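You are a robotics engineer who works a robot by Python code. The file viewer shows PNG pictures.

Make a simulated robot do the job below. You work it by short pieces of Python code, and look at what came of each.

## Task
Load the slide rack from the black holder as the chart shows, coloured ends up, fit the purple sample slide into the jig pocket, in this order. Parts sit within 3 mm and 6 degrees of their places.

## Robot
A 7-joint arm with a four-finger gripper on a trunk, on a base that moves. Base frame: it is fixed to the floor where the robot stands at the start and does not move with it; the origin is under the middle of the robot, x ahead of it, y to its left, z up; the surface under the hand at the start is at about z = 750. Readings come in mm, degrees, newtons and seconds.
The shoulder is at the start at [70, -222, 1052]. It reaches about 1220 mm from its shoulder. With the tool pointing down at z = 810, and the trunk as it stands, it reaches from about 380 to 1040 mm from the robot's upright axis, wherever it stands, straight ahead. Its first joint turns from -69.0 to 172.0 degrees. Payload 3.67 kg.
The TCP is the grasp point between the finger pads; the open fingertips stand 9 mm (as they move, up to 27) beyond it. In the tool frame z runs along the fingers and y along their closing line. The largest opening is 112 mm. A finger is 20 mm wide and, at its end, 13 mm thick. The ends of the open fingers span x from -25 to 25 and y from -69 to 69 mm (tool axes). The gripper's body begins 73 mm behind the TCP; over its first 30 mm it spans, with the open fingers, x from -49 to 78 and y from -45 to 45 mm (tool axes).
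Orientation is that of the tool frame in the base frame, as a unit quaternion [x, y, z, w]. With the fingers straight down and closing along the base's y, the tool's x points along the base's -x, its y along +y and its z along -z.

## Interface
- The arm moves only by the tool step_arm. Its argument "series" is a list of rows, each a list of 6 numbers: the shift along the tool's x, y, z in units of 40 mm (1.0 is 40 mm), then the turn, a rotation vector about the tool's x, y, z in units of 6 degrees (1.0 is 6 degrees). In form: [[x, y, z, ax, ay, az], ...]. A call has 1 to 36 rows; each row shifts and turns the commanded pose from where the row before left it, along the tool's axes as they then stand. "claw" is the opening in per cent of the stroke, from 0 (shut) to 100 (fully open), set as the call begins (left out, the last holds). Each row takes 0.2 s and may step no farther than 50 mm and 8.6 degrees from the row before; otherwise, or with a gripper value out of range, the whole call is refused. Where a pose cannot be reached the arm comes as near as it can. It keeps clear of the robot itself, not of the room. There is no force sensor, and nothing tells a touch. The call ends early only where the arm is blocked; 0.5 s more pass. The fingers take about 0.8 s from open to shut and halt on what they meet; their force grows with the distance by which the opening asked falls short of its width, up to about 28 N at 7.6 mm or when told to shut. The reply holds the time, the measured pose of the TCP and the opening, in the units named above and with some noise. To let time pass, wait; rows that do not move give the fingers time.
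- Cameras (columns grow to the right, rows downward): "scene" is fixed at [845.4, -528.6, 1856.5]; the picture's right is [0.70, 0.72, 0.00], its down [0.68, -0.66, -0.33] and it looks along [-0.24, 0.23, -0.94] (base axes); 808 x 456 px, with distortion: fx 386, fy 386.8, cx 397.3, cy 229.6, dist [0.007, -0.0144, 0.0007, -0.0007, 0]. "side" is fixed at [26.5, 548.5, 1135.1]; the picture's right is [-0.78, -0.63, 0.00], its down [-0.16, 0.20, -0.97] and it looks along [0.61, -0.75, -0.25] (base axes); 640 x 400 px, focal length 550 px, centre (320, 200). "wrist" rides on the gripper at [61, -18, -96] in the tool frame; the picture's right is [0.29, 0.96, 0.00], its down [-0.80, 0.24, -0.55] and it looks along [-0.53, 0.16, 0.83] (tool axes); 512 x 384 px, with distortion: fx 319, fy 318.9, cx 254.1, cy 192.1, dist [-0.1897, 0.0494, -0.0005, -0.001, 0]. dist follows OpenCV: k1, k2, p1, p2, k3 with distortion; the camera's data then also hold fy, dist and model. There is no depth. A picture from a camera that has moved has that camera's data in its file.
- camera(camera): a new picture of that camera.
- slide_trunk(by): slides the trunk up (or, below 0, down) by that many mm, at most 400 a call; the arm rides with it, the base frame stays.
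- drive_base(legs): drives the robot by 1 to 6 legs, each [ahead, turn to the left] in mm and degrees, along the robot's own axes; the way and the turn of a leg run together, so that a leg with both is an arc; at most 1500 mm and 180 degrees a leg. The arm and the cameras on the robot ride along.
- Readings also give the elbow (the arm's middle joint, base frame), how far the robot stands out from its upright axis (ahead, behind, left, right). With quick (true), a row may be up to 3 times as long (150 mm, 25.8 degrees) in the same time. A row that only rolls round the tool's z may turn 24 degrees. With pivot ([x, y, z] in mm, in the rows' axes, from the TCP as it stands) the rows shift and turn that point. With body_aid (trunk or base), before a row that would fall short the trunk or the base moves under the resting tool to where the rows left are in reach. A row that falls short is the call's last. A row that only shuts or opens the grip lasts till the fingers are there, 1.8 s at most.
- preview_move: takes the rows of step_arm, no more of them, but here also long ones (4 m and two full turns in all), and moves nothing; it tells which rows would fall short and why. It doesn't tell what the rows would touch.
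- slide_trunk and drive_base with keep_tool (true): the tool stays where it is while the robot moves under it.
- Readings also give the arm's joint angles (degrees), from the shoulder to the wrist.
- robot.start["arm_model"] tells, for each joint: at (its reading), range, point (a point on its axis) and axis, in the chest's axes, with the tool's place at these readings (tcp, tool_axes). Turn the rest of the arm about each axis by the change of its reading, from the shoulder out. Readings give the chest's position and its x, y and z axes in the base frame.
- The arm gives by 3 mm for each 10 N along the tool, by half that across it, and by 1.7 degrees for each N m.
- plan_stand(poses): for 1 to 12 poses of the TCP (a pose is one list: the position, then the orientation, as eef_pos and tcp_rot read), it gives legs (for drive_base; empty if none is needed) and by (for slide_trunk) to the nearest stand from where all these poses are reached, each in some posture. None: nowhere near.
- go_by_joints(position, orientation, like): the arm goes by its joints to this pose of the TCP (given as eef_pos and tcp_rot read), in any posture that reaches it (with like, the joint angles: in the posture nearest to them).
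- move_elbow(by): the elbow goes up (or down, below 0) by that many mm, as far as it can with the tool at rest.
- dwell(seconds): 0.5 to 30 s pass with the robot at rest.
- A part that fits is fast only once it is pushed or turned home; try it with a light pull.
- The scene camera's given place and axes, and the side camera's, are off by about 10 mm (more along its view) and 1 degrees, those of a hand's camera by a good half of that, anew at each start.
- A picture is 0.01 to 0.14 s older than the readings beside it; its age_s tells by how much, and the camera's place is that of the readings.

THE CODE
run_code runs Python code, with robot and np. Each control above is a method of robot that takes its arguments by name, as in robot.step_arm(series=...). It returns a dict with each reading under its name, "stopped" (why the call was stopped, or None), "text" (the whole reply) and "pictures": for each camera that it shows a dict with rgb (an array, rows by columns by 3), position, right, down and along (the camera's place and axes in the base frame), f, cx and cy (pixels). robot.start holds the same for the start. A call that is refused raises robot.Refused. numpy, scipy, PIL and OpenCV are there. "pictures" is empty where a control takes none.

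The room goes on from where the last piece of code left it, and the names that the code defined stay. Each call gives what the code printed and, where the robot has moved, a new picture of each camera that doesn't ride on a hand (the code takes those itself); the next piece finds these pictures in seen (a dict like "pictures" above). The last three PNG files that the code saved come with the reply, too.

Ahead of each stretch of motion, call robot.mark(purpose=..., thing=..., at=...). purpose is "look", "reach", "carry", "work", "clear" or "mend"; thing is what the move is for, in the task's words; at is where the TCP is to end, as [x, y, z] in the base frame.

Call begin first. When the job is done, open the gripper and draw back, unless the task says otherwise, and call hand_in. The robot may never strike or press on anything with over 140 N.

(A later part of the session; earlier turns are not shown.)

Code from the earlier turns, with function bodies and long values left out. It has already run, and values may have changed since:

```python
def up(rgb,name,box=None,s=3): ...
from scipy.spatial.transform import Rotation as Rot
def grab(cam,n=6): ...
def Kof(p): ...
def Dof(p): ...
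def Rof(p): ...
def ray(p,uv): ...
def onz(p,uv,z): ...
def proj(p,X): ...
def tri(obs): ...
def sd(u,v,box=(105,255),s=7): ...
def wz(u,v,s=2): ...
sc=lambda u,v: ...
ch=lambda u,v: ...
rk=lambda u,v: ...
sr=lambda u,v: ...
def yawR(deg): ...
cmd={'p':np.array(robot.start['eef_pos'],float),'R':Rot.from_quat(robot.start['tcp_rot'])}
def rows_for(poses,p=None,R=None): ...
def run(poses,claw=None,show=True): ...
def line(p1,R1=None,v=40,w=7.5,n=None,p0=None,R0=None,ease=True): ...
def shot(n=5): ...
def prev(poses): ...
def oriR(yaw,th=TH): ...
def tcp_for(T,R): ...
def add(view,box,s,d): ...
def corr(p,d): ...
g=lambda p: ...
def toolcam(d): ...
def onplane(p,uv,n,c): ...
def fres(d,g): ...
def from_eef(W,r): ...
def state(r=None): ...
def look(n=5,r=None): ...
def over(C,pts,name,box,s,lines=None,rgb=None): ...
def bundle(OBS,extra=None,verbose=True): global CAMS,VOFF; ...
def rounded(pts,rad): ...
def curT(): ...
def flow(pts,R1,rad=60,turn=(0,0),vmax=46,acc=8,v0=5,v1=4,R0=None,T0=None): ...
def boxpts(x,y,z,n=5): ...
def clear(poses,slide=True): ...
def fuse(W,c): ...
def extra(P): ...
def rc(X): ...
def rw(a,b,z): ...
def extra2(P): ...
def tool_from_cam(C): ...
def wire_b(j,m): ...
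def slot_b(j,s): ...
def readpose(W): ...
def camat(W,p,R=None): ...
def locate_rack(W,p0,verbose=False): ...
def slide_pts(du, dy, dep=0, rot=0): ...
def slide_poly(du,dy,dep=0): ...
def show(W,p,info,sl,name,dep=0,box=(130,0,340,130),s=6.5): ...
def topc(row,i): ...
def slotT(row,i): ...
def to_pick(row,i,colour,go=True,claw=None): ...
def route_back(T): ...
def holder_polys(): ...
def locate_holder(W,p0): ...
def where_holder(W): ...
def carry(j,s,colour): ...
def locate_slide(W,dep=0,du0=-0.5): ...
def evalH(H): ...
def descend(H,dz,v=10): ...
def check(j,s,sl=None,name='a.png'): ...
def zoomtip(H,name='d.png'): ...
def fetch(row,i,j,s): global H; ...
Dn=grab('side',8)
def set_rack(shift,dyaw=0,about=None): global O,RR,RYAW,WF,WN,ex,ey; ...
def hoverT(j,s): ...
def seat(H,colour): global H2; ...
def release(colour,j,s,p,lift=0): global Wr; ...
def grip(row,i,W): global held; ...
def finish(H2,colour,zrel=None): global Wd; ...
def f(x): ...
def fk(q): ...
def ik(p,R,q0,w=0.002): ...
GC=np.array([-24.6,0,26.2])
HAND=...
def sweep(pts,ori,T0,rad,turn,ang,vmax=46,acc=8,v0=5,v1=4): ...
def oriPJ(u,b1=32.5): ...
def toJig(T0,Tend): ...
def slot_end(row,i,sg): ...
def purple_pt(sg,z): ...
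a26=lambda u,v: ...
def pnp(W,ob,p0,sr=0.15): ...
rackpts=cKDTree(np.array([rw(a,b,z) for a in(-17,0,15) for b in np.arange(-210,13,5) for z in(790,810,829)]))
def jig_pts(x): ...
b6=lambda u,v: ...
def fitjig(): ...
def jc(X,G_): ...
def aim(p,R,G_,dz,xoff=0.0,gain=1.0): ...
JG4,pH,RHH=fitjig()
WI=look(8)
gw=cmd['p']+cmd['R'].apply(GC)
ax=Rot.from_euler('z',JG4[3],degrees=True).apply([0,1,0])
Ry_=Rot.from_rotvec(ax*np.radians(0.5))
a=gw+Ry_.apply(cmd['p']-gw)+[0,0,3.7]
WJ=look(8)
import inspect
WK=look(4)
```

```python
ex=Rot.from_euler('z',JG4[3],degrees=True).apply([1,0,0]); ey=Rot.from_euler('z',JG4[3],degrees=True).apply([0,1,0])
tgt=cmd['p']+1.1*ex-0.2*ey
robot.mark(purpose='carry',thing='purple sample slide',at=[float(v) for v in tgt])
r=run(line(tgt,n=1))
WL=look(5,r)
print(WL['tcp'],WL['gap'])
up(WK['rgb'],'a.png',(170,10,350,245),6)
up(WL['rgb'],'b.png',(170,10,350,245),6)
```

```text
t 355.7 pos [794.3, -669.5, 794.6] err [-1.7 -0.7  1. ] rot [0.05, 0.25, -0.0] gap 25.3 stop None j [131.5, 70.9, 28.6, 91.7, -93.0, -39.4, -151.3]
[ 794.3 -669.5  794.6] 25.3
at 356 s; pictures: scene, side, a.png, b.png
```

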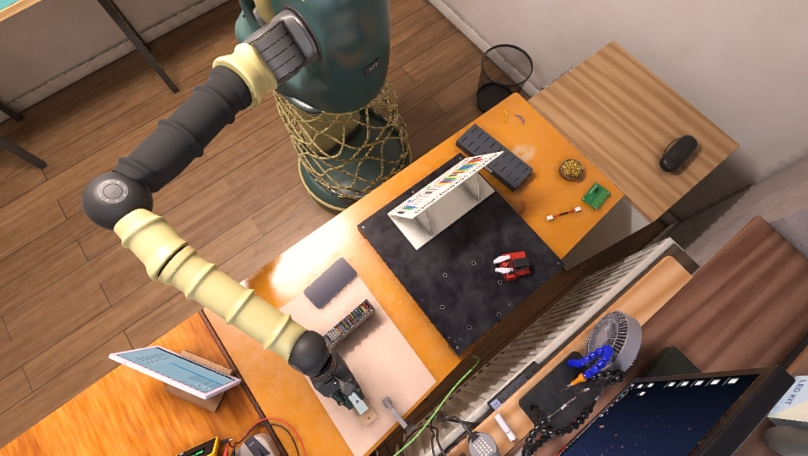

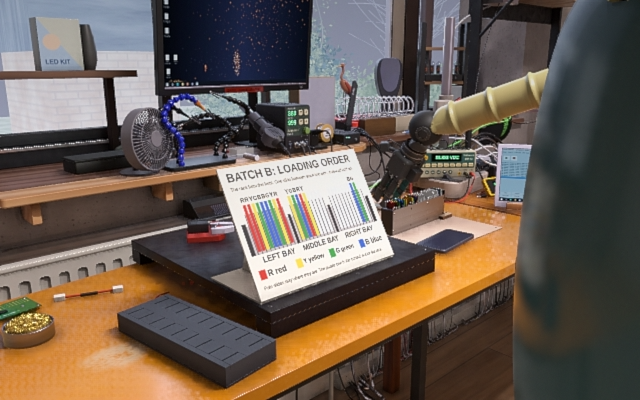

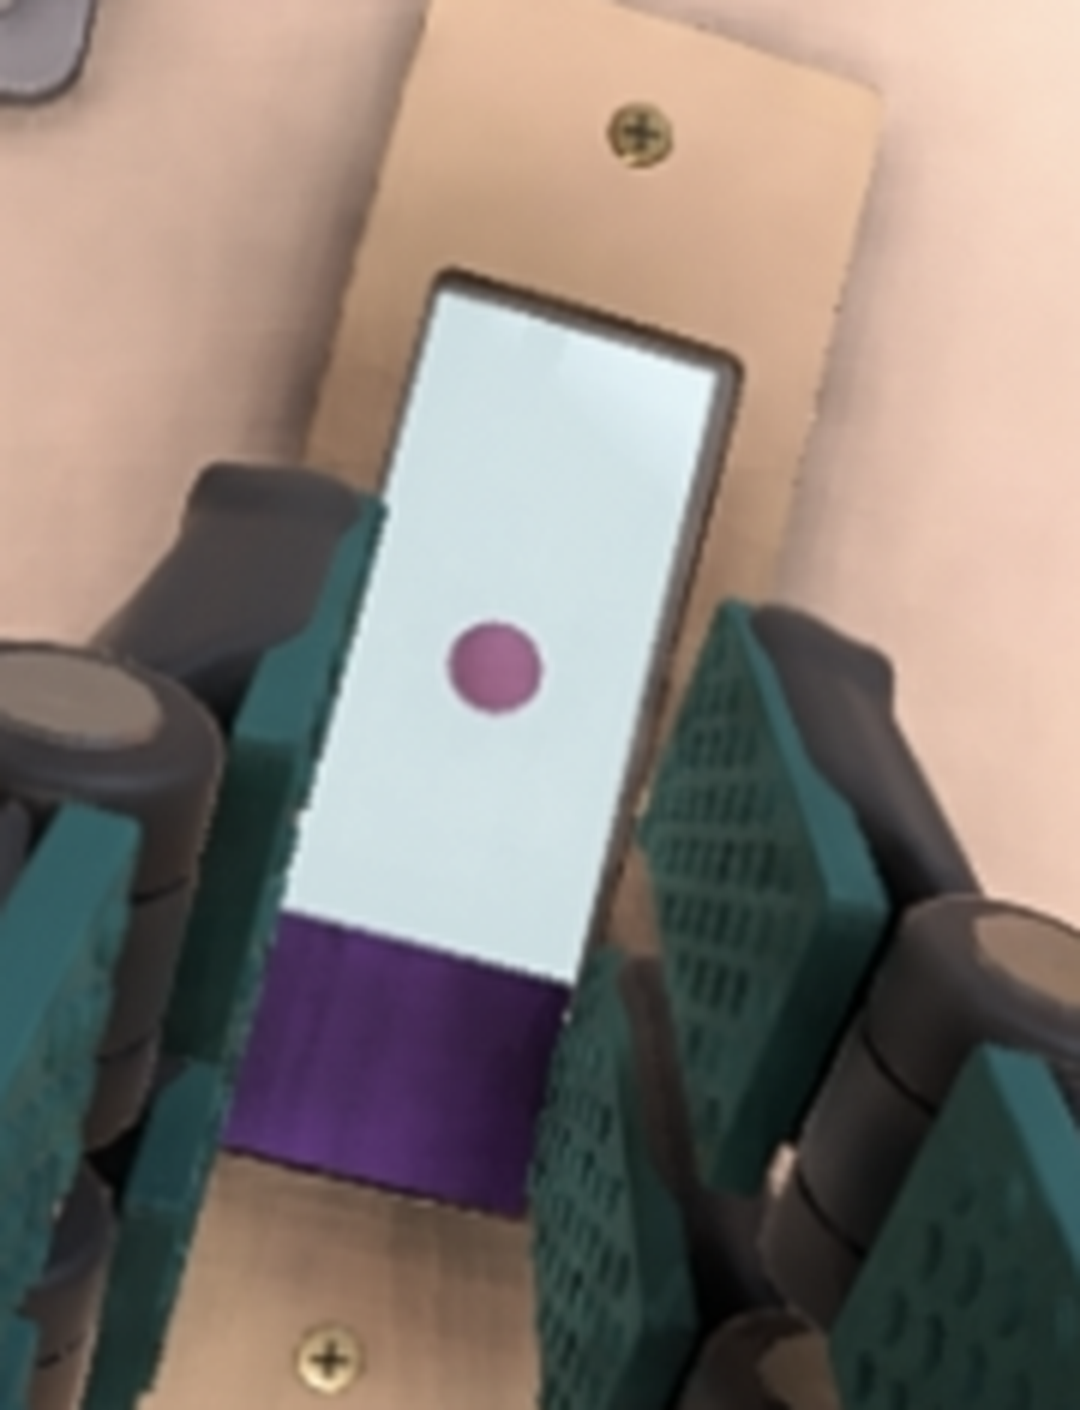

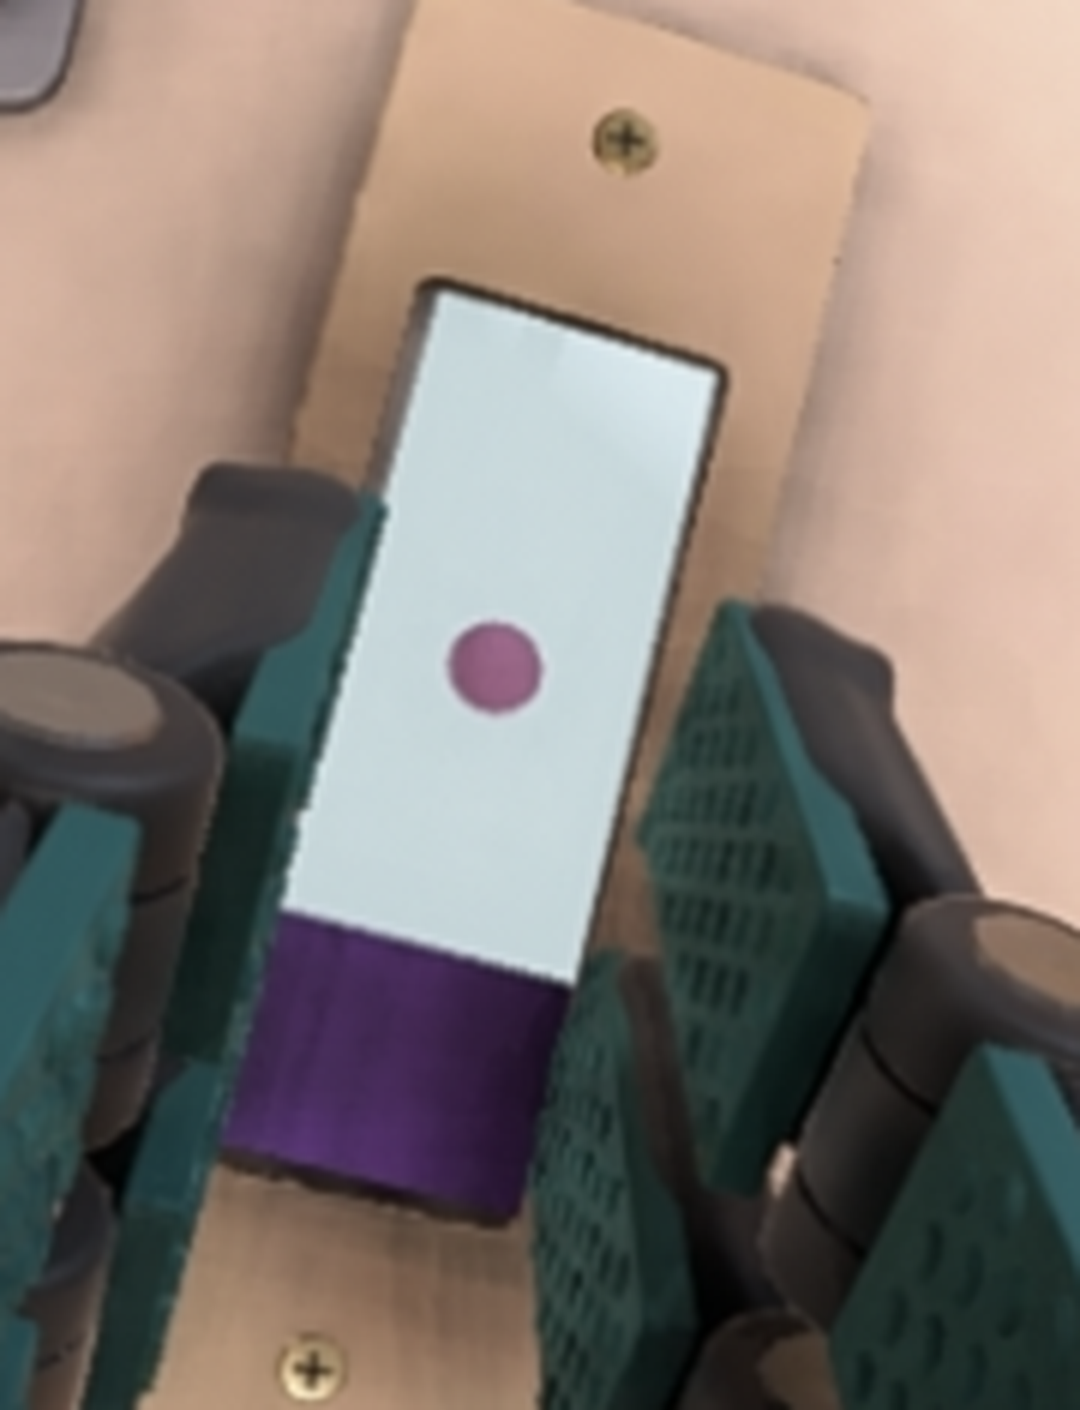

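```python
robot.mark(purpose='clear',thing='purple sample slide',at=[float(v) for v in cmd['p']])
r=run([(cmd['p'].copy(),cmd['R'])],claw=34)
WM=look(5,r)
print(WM['tcp'],WM['gap'])
up(WM['rgb'],'a.png',(0,0,512,384),2)
up(WM['rgb'],'b.png',(170,10,350,245),6)
```

```text
t 356.5 pos [794.5, -669.1, 794.4] err [-1.5 -0.3  0.8] rot [0.05, 0.25, -0.0] gap 38.5 stop None j [131.4, 70.8, 28.6, 91.6, -92.9, -39.3, -151.4]
[ 794.5 -669.1  794.4] 38.5
at 357 s; pictures: scene, side, a.png, b.png
```

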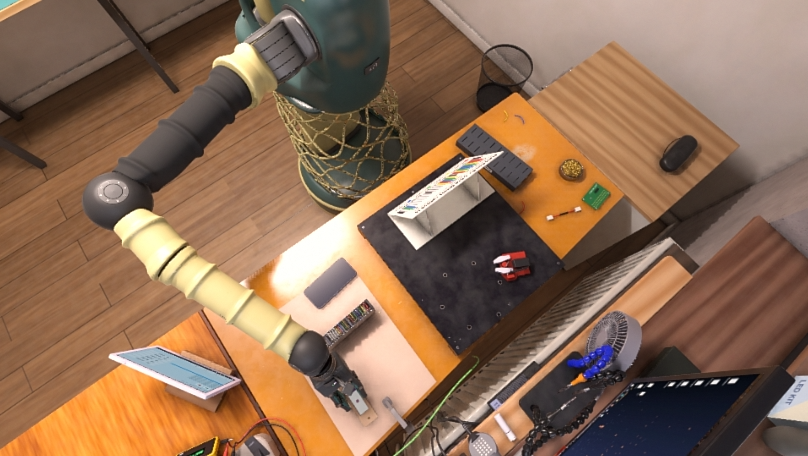

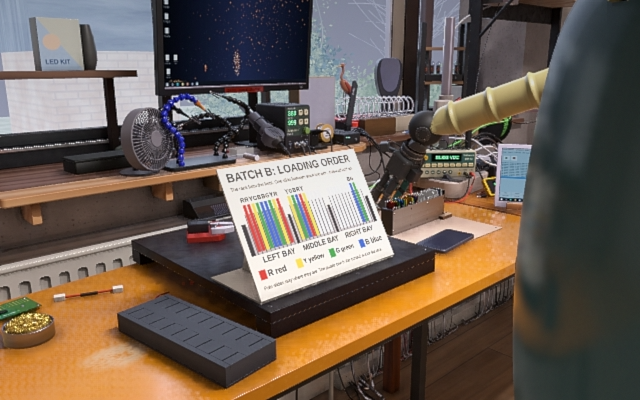

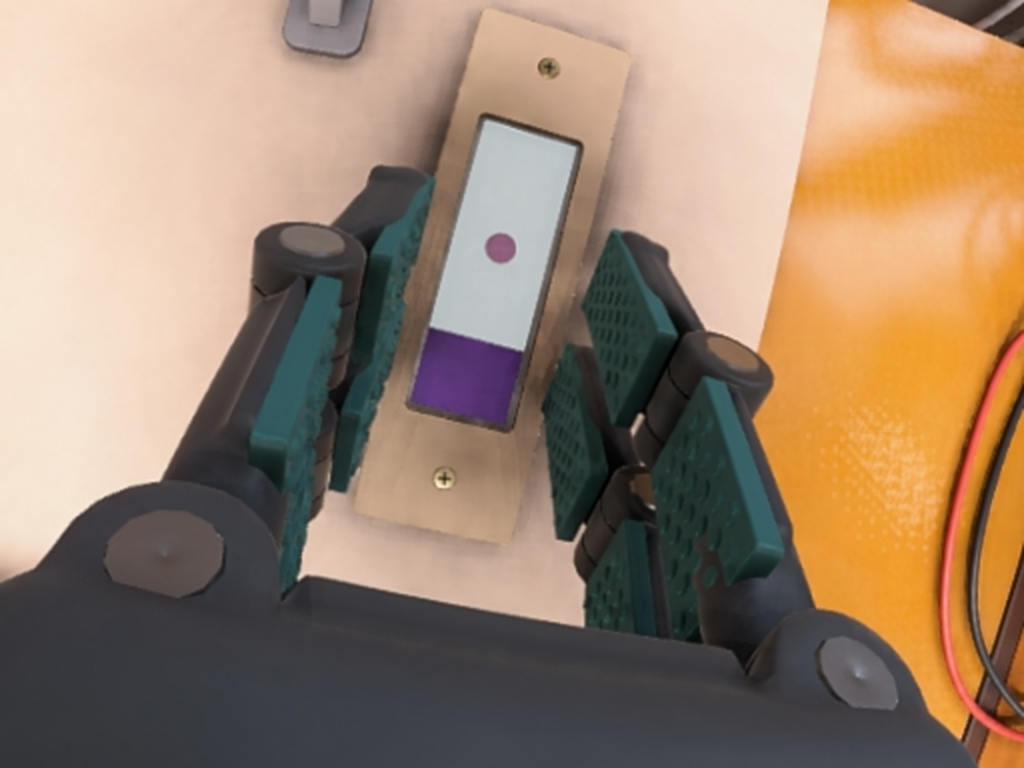

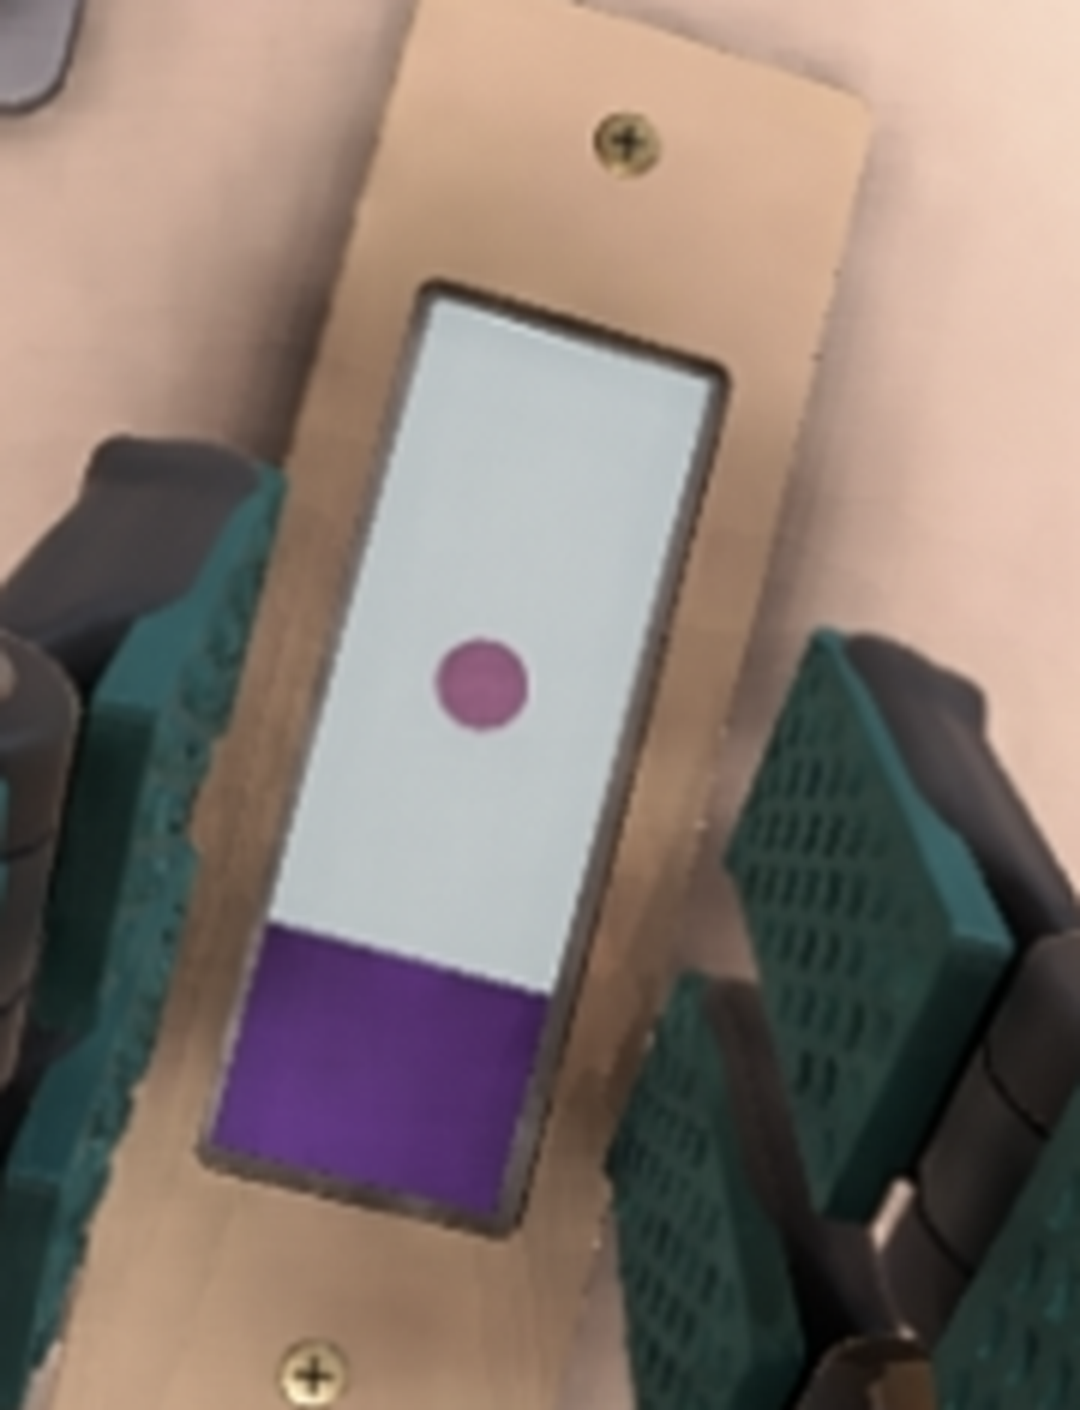

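```python
tgt=cmd['p']+np.array([0,0,150.])
P=line(tgt,v=35)
print(robot.preview_move(series=rows_for(P))['text'])
print(clear(P))
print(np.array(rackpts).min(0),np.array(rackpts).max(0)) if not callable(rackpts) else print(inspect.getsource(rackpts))
```

```text
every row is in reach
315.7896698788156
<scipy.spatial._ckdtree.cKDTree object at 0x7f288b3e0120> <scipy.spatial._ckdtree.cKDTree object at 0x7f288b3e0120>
at 357 s; pictures: scene, side
```

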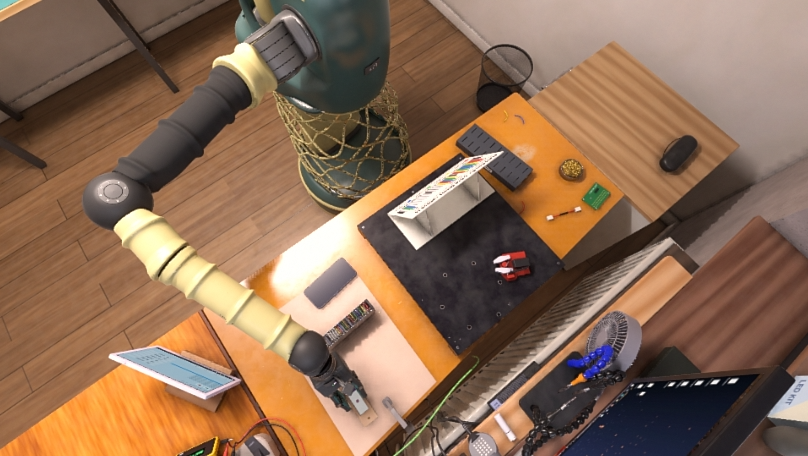

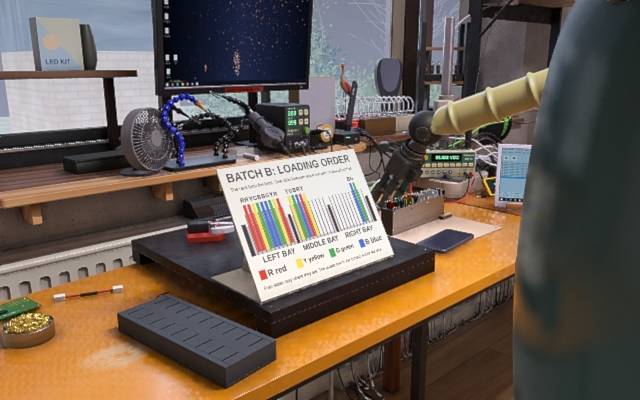

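```python
print(rackpts.data.min(0),rackpts.data.max(0))
p0=cmd['p'].copy(); A=p0+[0,0,130.]; B=np.array([690,-625,965.])
ts=np.arange(1,10)/9; ts=0.45*ts+0.55*(3*ts**2-2*ts**3)
P=[((1-t)**3*p0+3*(1-t)**2*t*(p0+[0,0,100.])+3*(1-t)*t*t*(p0+[0,0,160.])+t**3*B,cmd['R']) for t in ts]
for p,R in [(p0,cmd['R'])]+P: print(p.round(0), round(rackpts.query(p+R.apply(HAND))[0].min(),1))
print(robot.preview_move(series=rows_for(P))['text'], clear(P,False))
C=camat(WM,B,cmd['R'])
print(proj(C,np.array([[819,-672,755.],rackpts.data.min(0),rackpts.data.max(0),rackpts.data.mean(0)])))
```

```text
[ 643.5 -701.7  790. ] [ 691.9 -480.   829. ]
[ 796. -669.  794.] 30.1
[ 796. -669.  814.] 40.7
[ 795. -669.  841.] 59.0
[ 793. -668.  871.] 84.3
[ 788. -665.  900.] 101.6
[ 776. -661.  924.] 106.3
[ 758. -653.  943.] 104.6
[ 735. -644.  955.] 101.1
[ 710. -633.  962.] 99.0
[ 690. -625.  965.] 99.9
every row is in reach 295.63201064934987
[[279.3  65.2]
 [297.  235.7]
 [ 48.1 157.8]
 [182.3 200.4]]
at 357 s; pictures: scene, side
```

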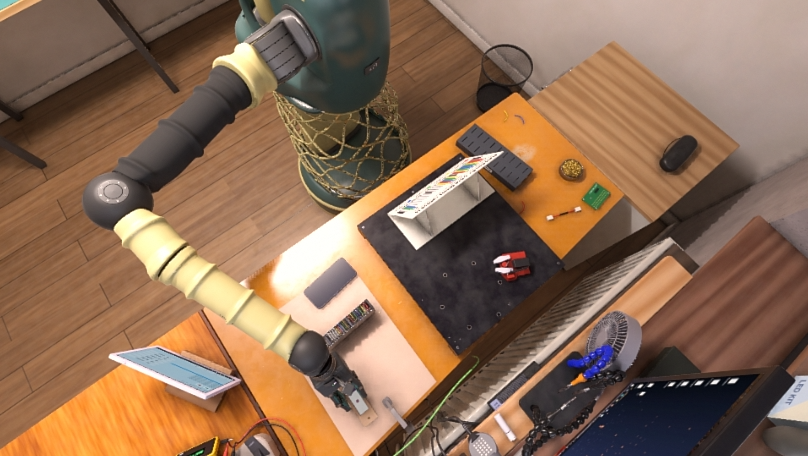

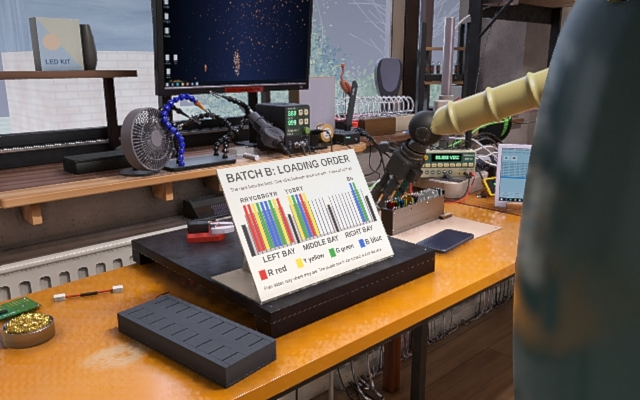

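```python
B=np.array([660,-600,970.])
ts=np.arange(1,11)/10; ts=0.45*ts+0.55*(3*ts**2-2*ts**3)
P=[((1-t)**3*p0+3*(1-t)**2*t*(p0+[0,0,110.])+3*(1-t)*t*t*(p0+[0,0,170.])+t**3*B,cmd['R']) for t in ts]
cl=[round(rackpts.query(p+R.apply(HAND))[0].min(),1) for p,R in P]; print(cl)
pv=robot.preview_move(series=rows_for(P))['text']; print(pv)
assert min(cl)>30 and 'every row' in pv
robot.mark(purpose='clear',thing='purple sample slide',at=[float(v) for v in B])
r=run(P,claw=100)
WN=look(6,r)
up(WN['rgb'],'a.png',(0,0,512,384),2)
up(WN['rgb'],'b.png',(100,130,400,270),5)
S=grab('side',4)
up(S['rgb'],'c.png',(200,140,520,310),4)
```

```text
[np.float64(40.3), np.float64(57.5), np.float64(81.5), np.float64(100.2), np.float64(106.7), np.float64(105.7), np.float64(102.8), np.float64(100.8), np.float64(103.2), np.float64(104.9)]
every row is in reach
t 359.0 pos [657.6, -600.0, 972.3] err [-2.4  0.   2.3] rot [-0.19, -0.1, -0.06] gap 111.9 stop None j [158.1, 91.2, 35.5, 114.7, -102.6, -75.6, -147.5]
at 359 s; pictures: scene, side, a.png, b.png, c.png
```

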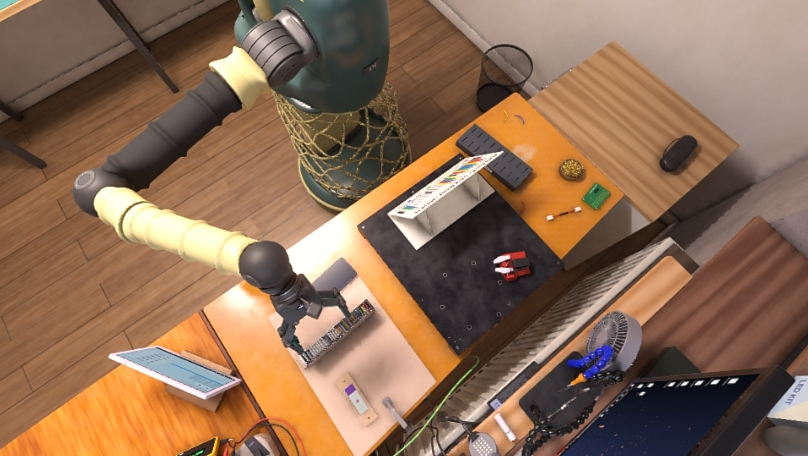

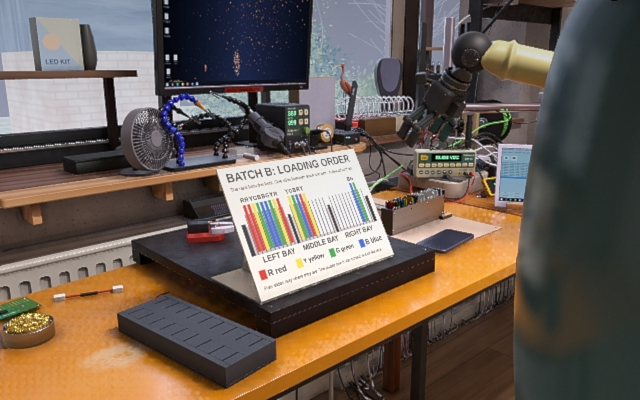

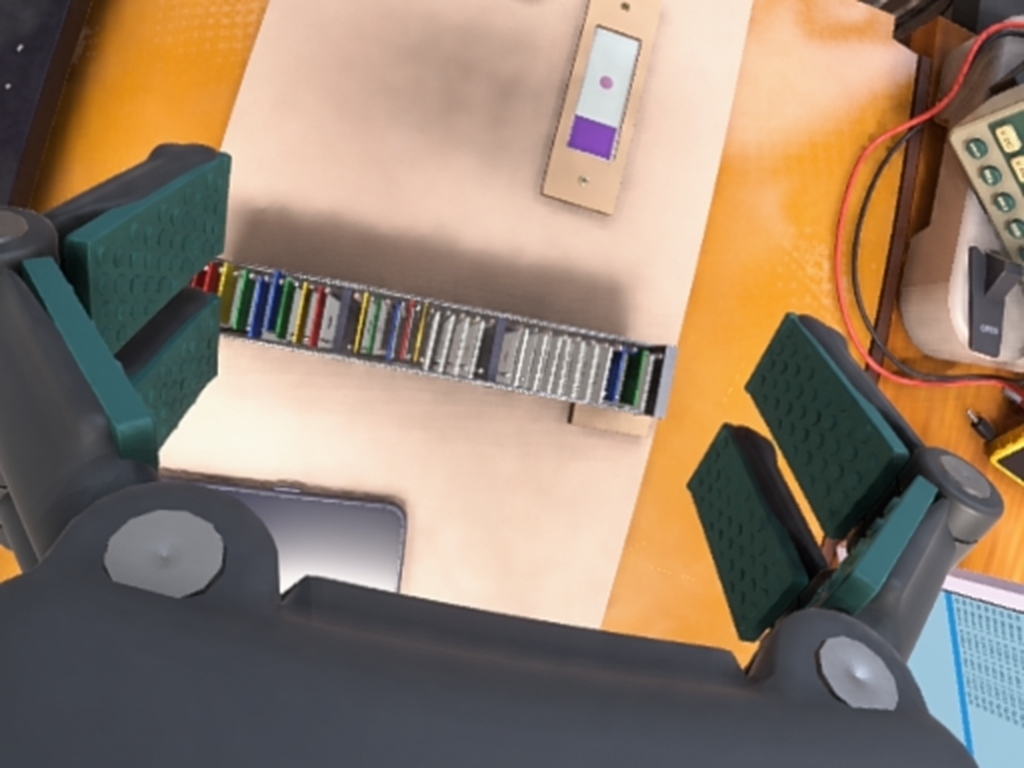

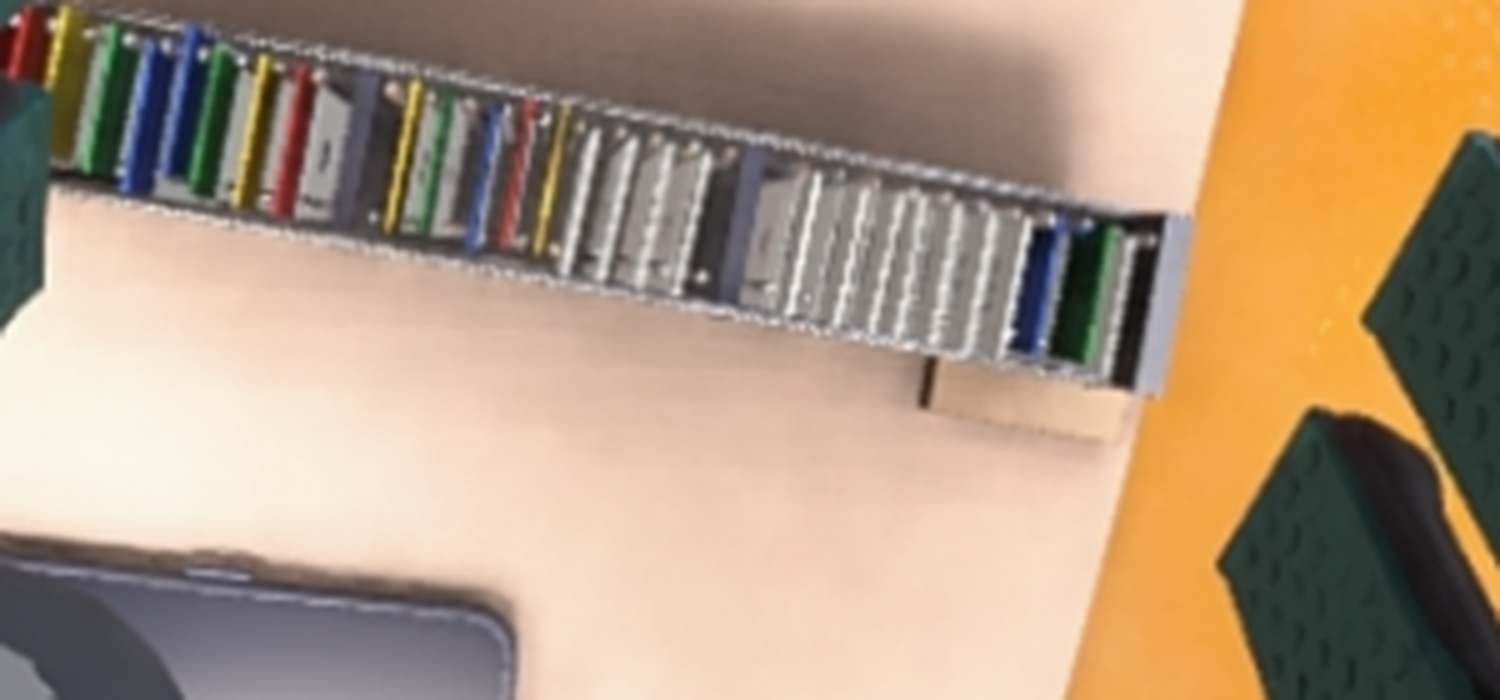

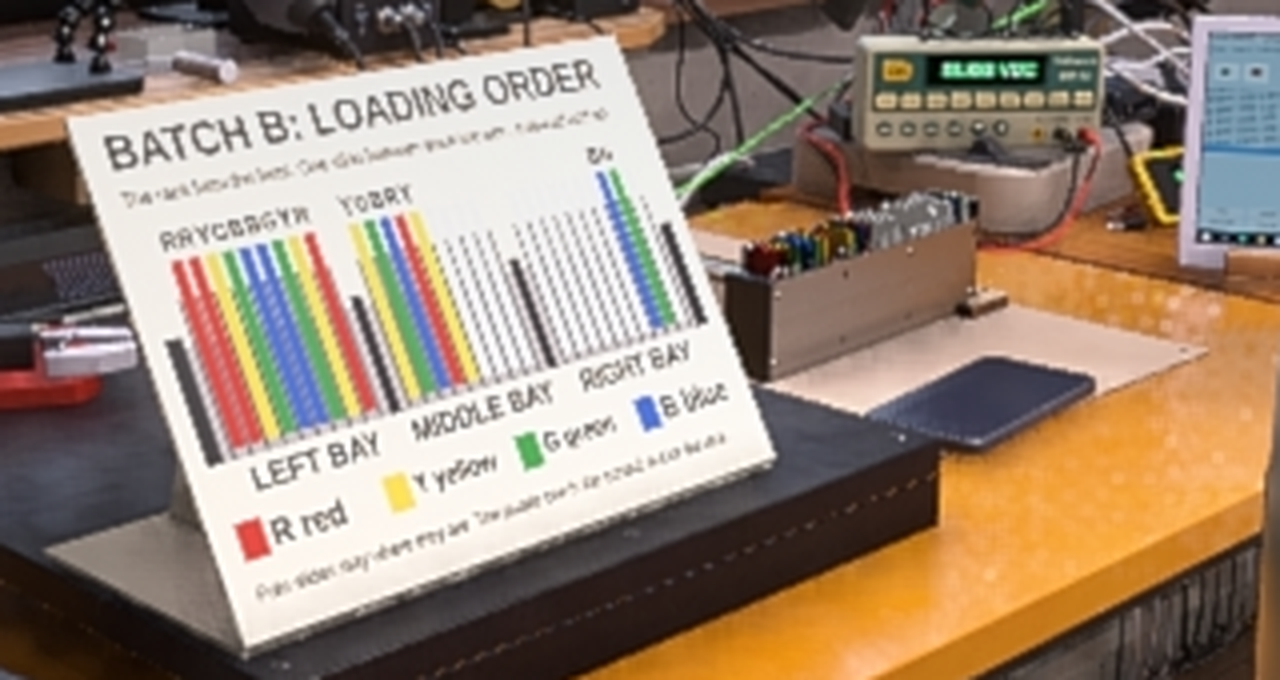

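```python
up(WN['rgb'],'a.png',(250,0,350,120),8)
Sc=grab('scene',4)
s0=robot.start['pictures']['scene']['rgb']
im=np.concatenate([s0[60:456,200:700],Sc['rgb'][60:456,200:700]],1)
up(im,'b.png',None,2)
up(np.concatenate([robot.start['pictures']['side']['rgb'],S['rgb']],0),'c.png',None,2)
```

```text
at 359 s; pictures: a.png, b.png, c.png
```

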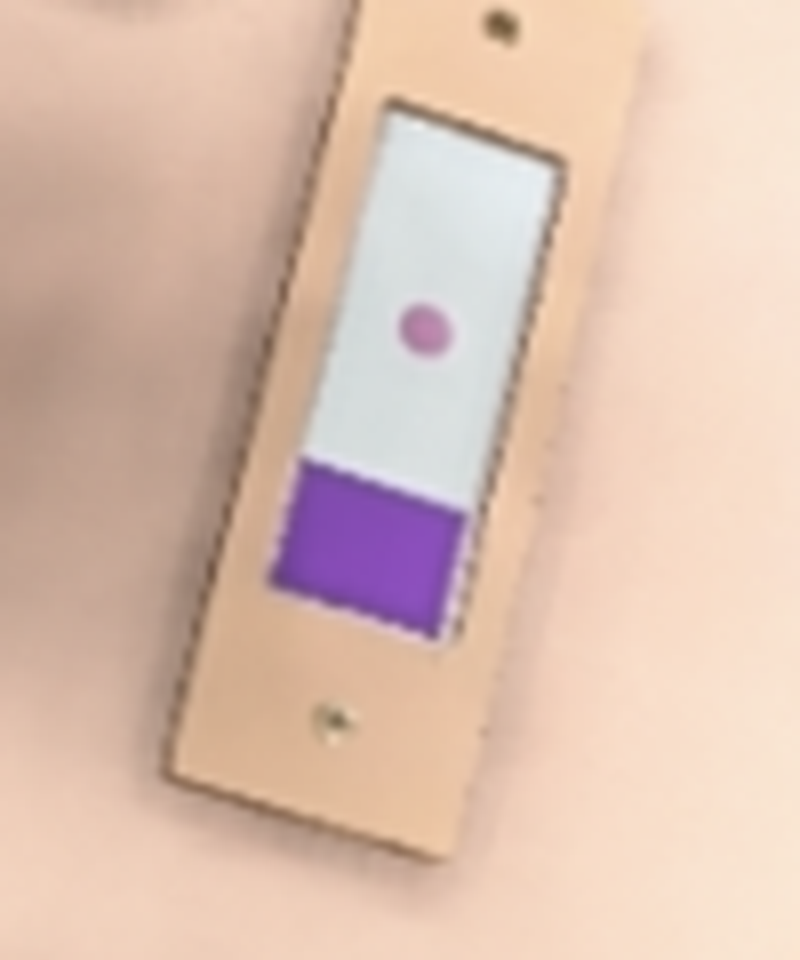

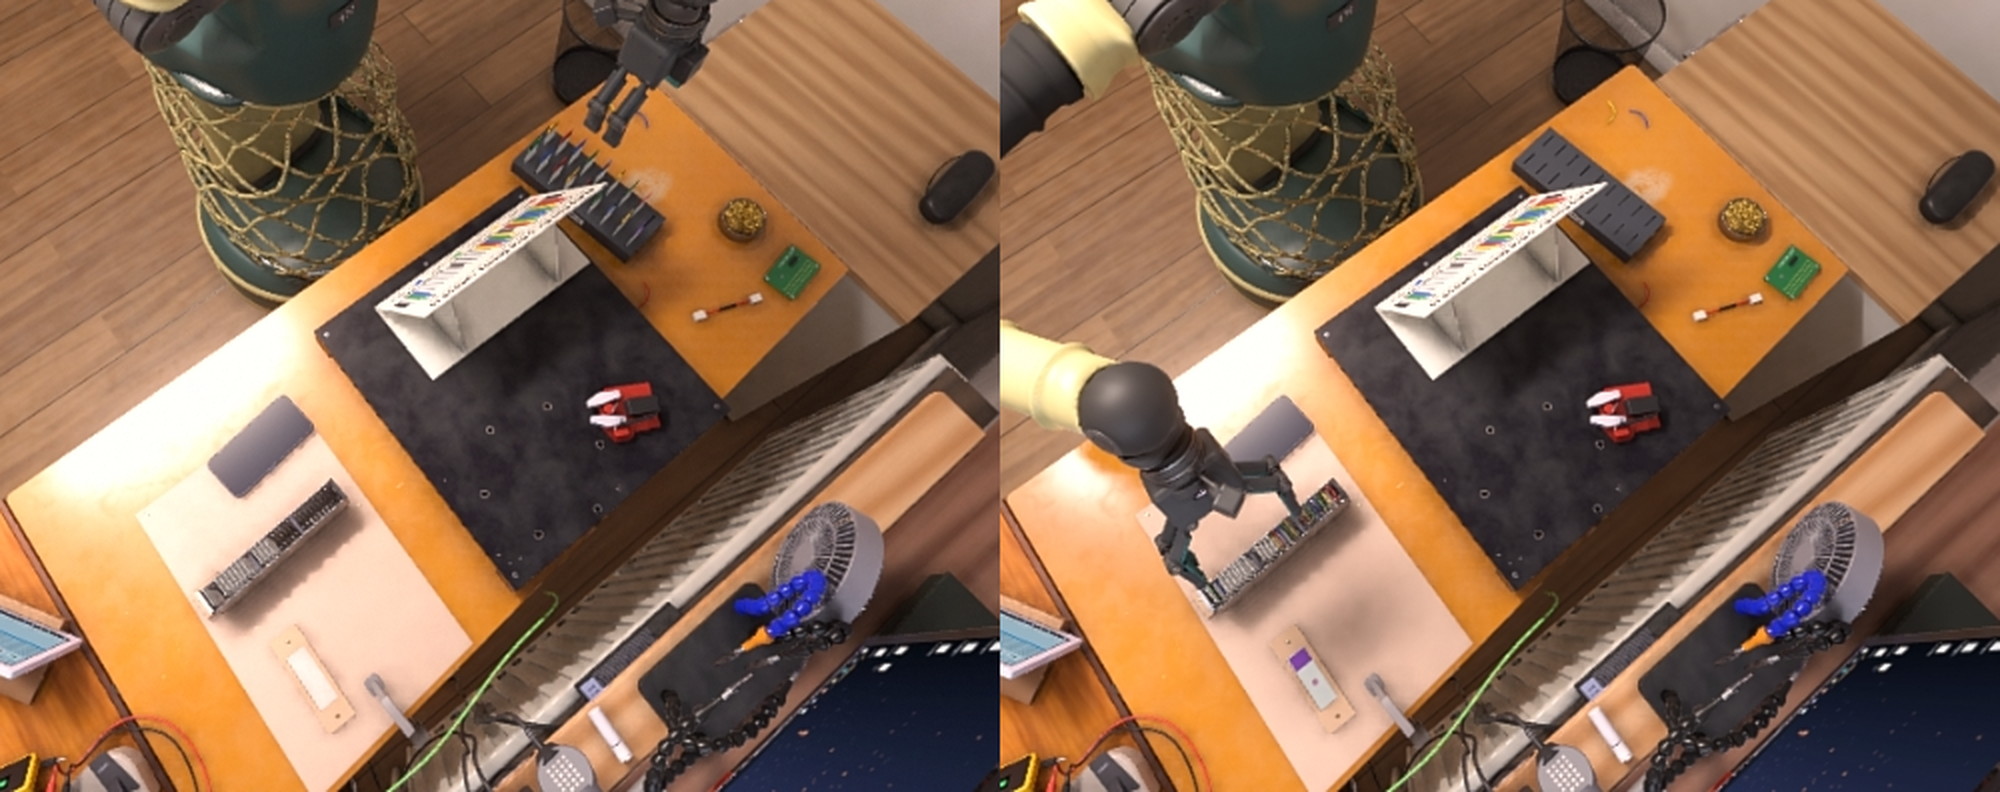

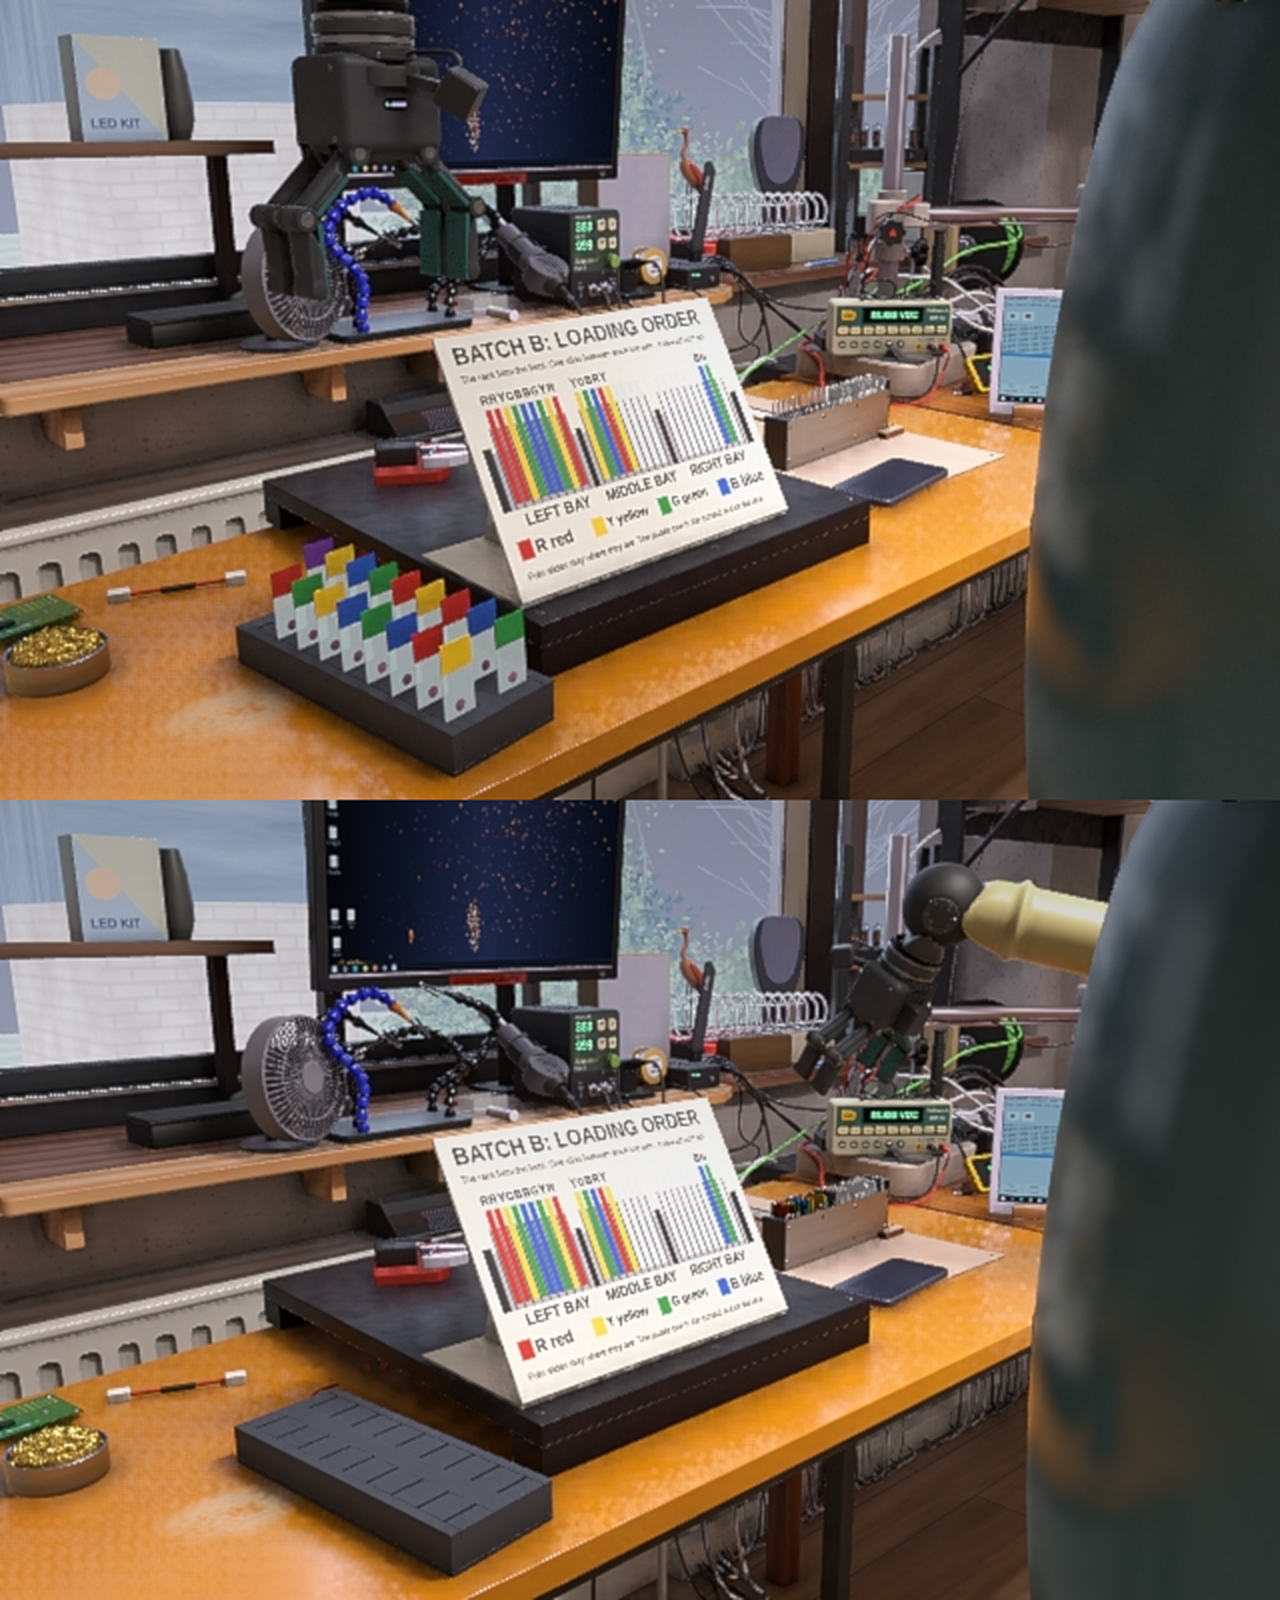

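```python
import cv2
a=cv2.cvtColor(robot.start['pictures']['side']['rgb'],cv2.COLOR_RGB2GRAY).astype(np.float32); b=cv2.cvtColor(S['rgb'],cv2.COLOR_RGB2GRAY).astype(np.float32)
for nm,(x0,y0,x1,y1) in dict(holder=(195,368,262,394),holderL=(110,318,135,345),chart=(225,160,370,270),phone=(420,228,480,255),tin=(0,312,60,352)).items():
    M=np.eye(2,3,dtype=np.float32)
    try:
        cc,M=cv2.findTransformECC(a[y0:y1,x0:x1],b[y0:y1,x0:x1],M,cv2.MOTION_TRANSLATION,(3,100,1e-6),None,3); print(nm,round(cc,3),[round(float(v),2) for v in M[:,2]])
    except Exception as e: print(nm,'fail')
```

```text
holder 0.979 [-1.8, 0.27]
holderL 0.991 [-0.72, -0.04]
chart 0.985 [-0.01, -0.02]
phone 0.988 [0.02, -0.09]
tin 0.93 [0.04, -0.2]
at 359 s; pictures: none, as the robot has not moved
```

Request:
hand_in()

```text
Handed in.
```

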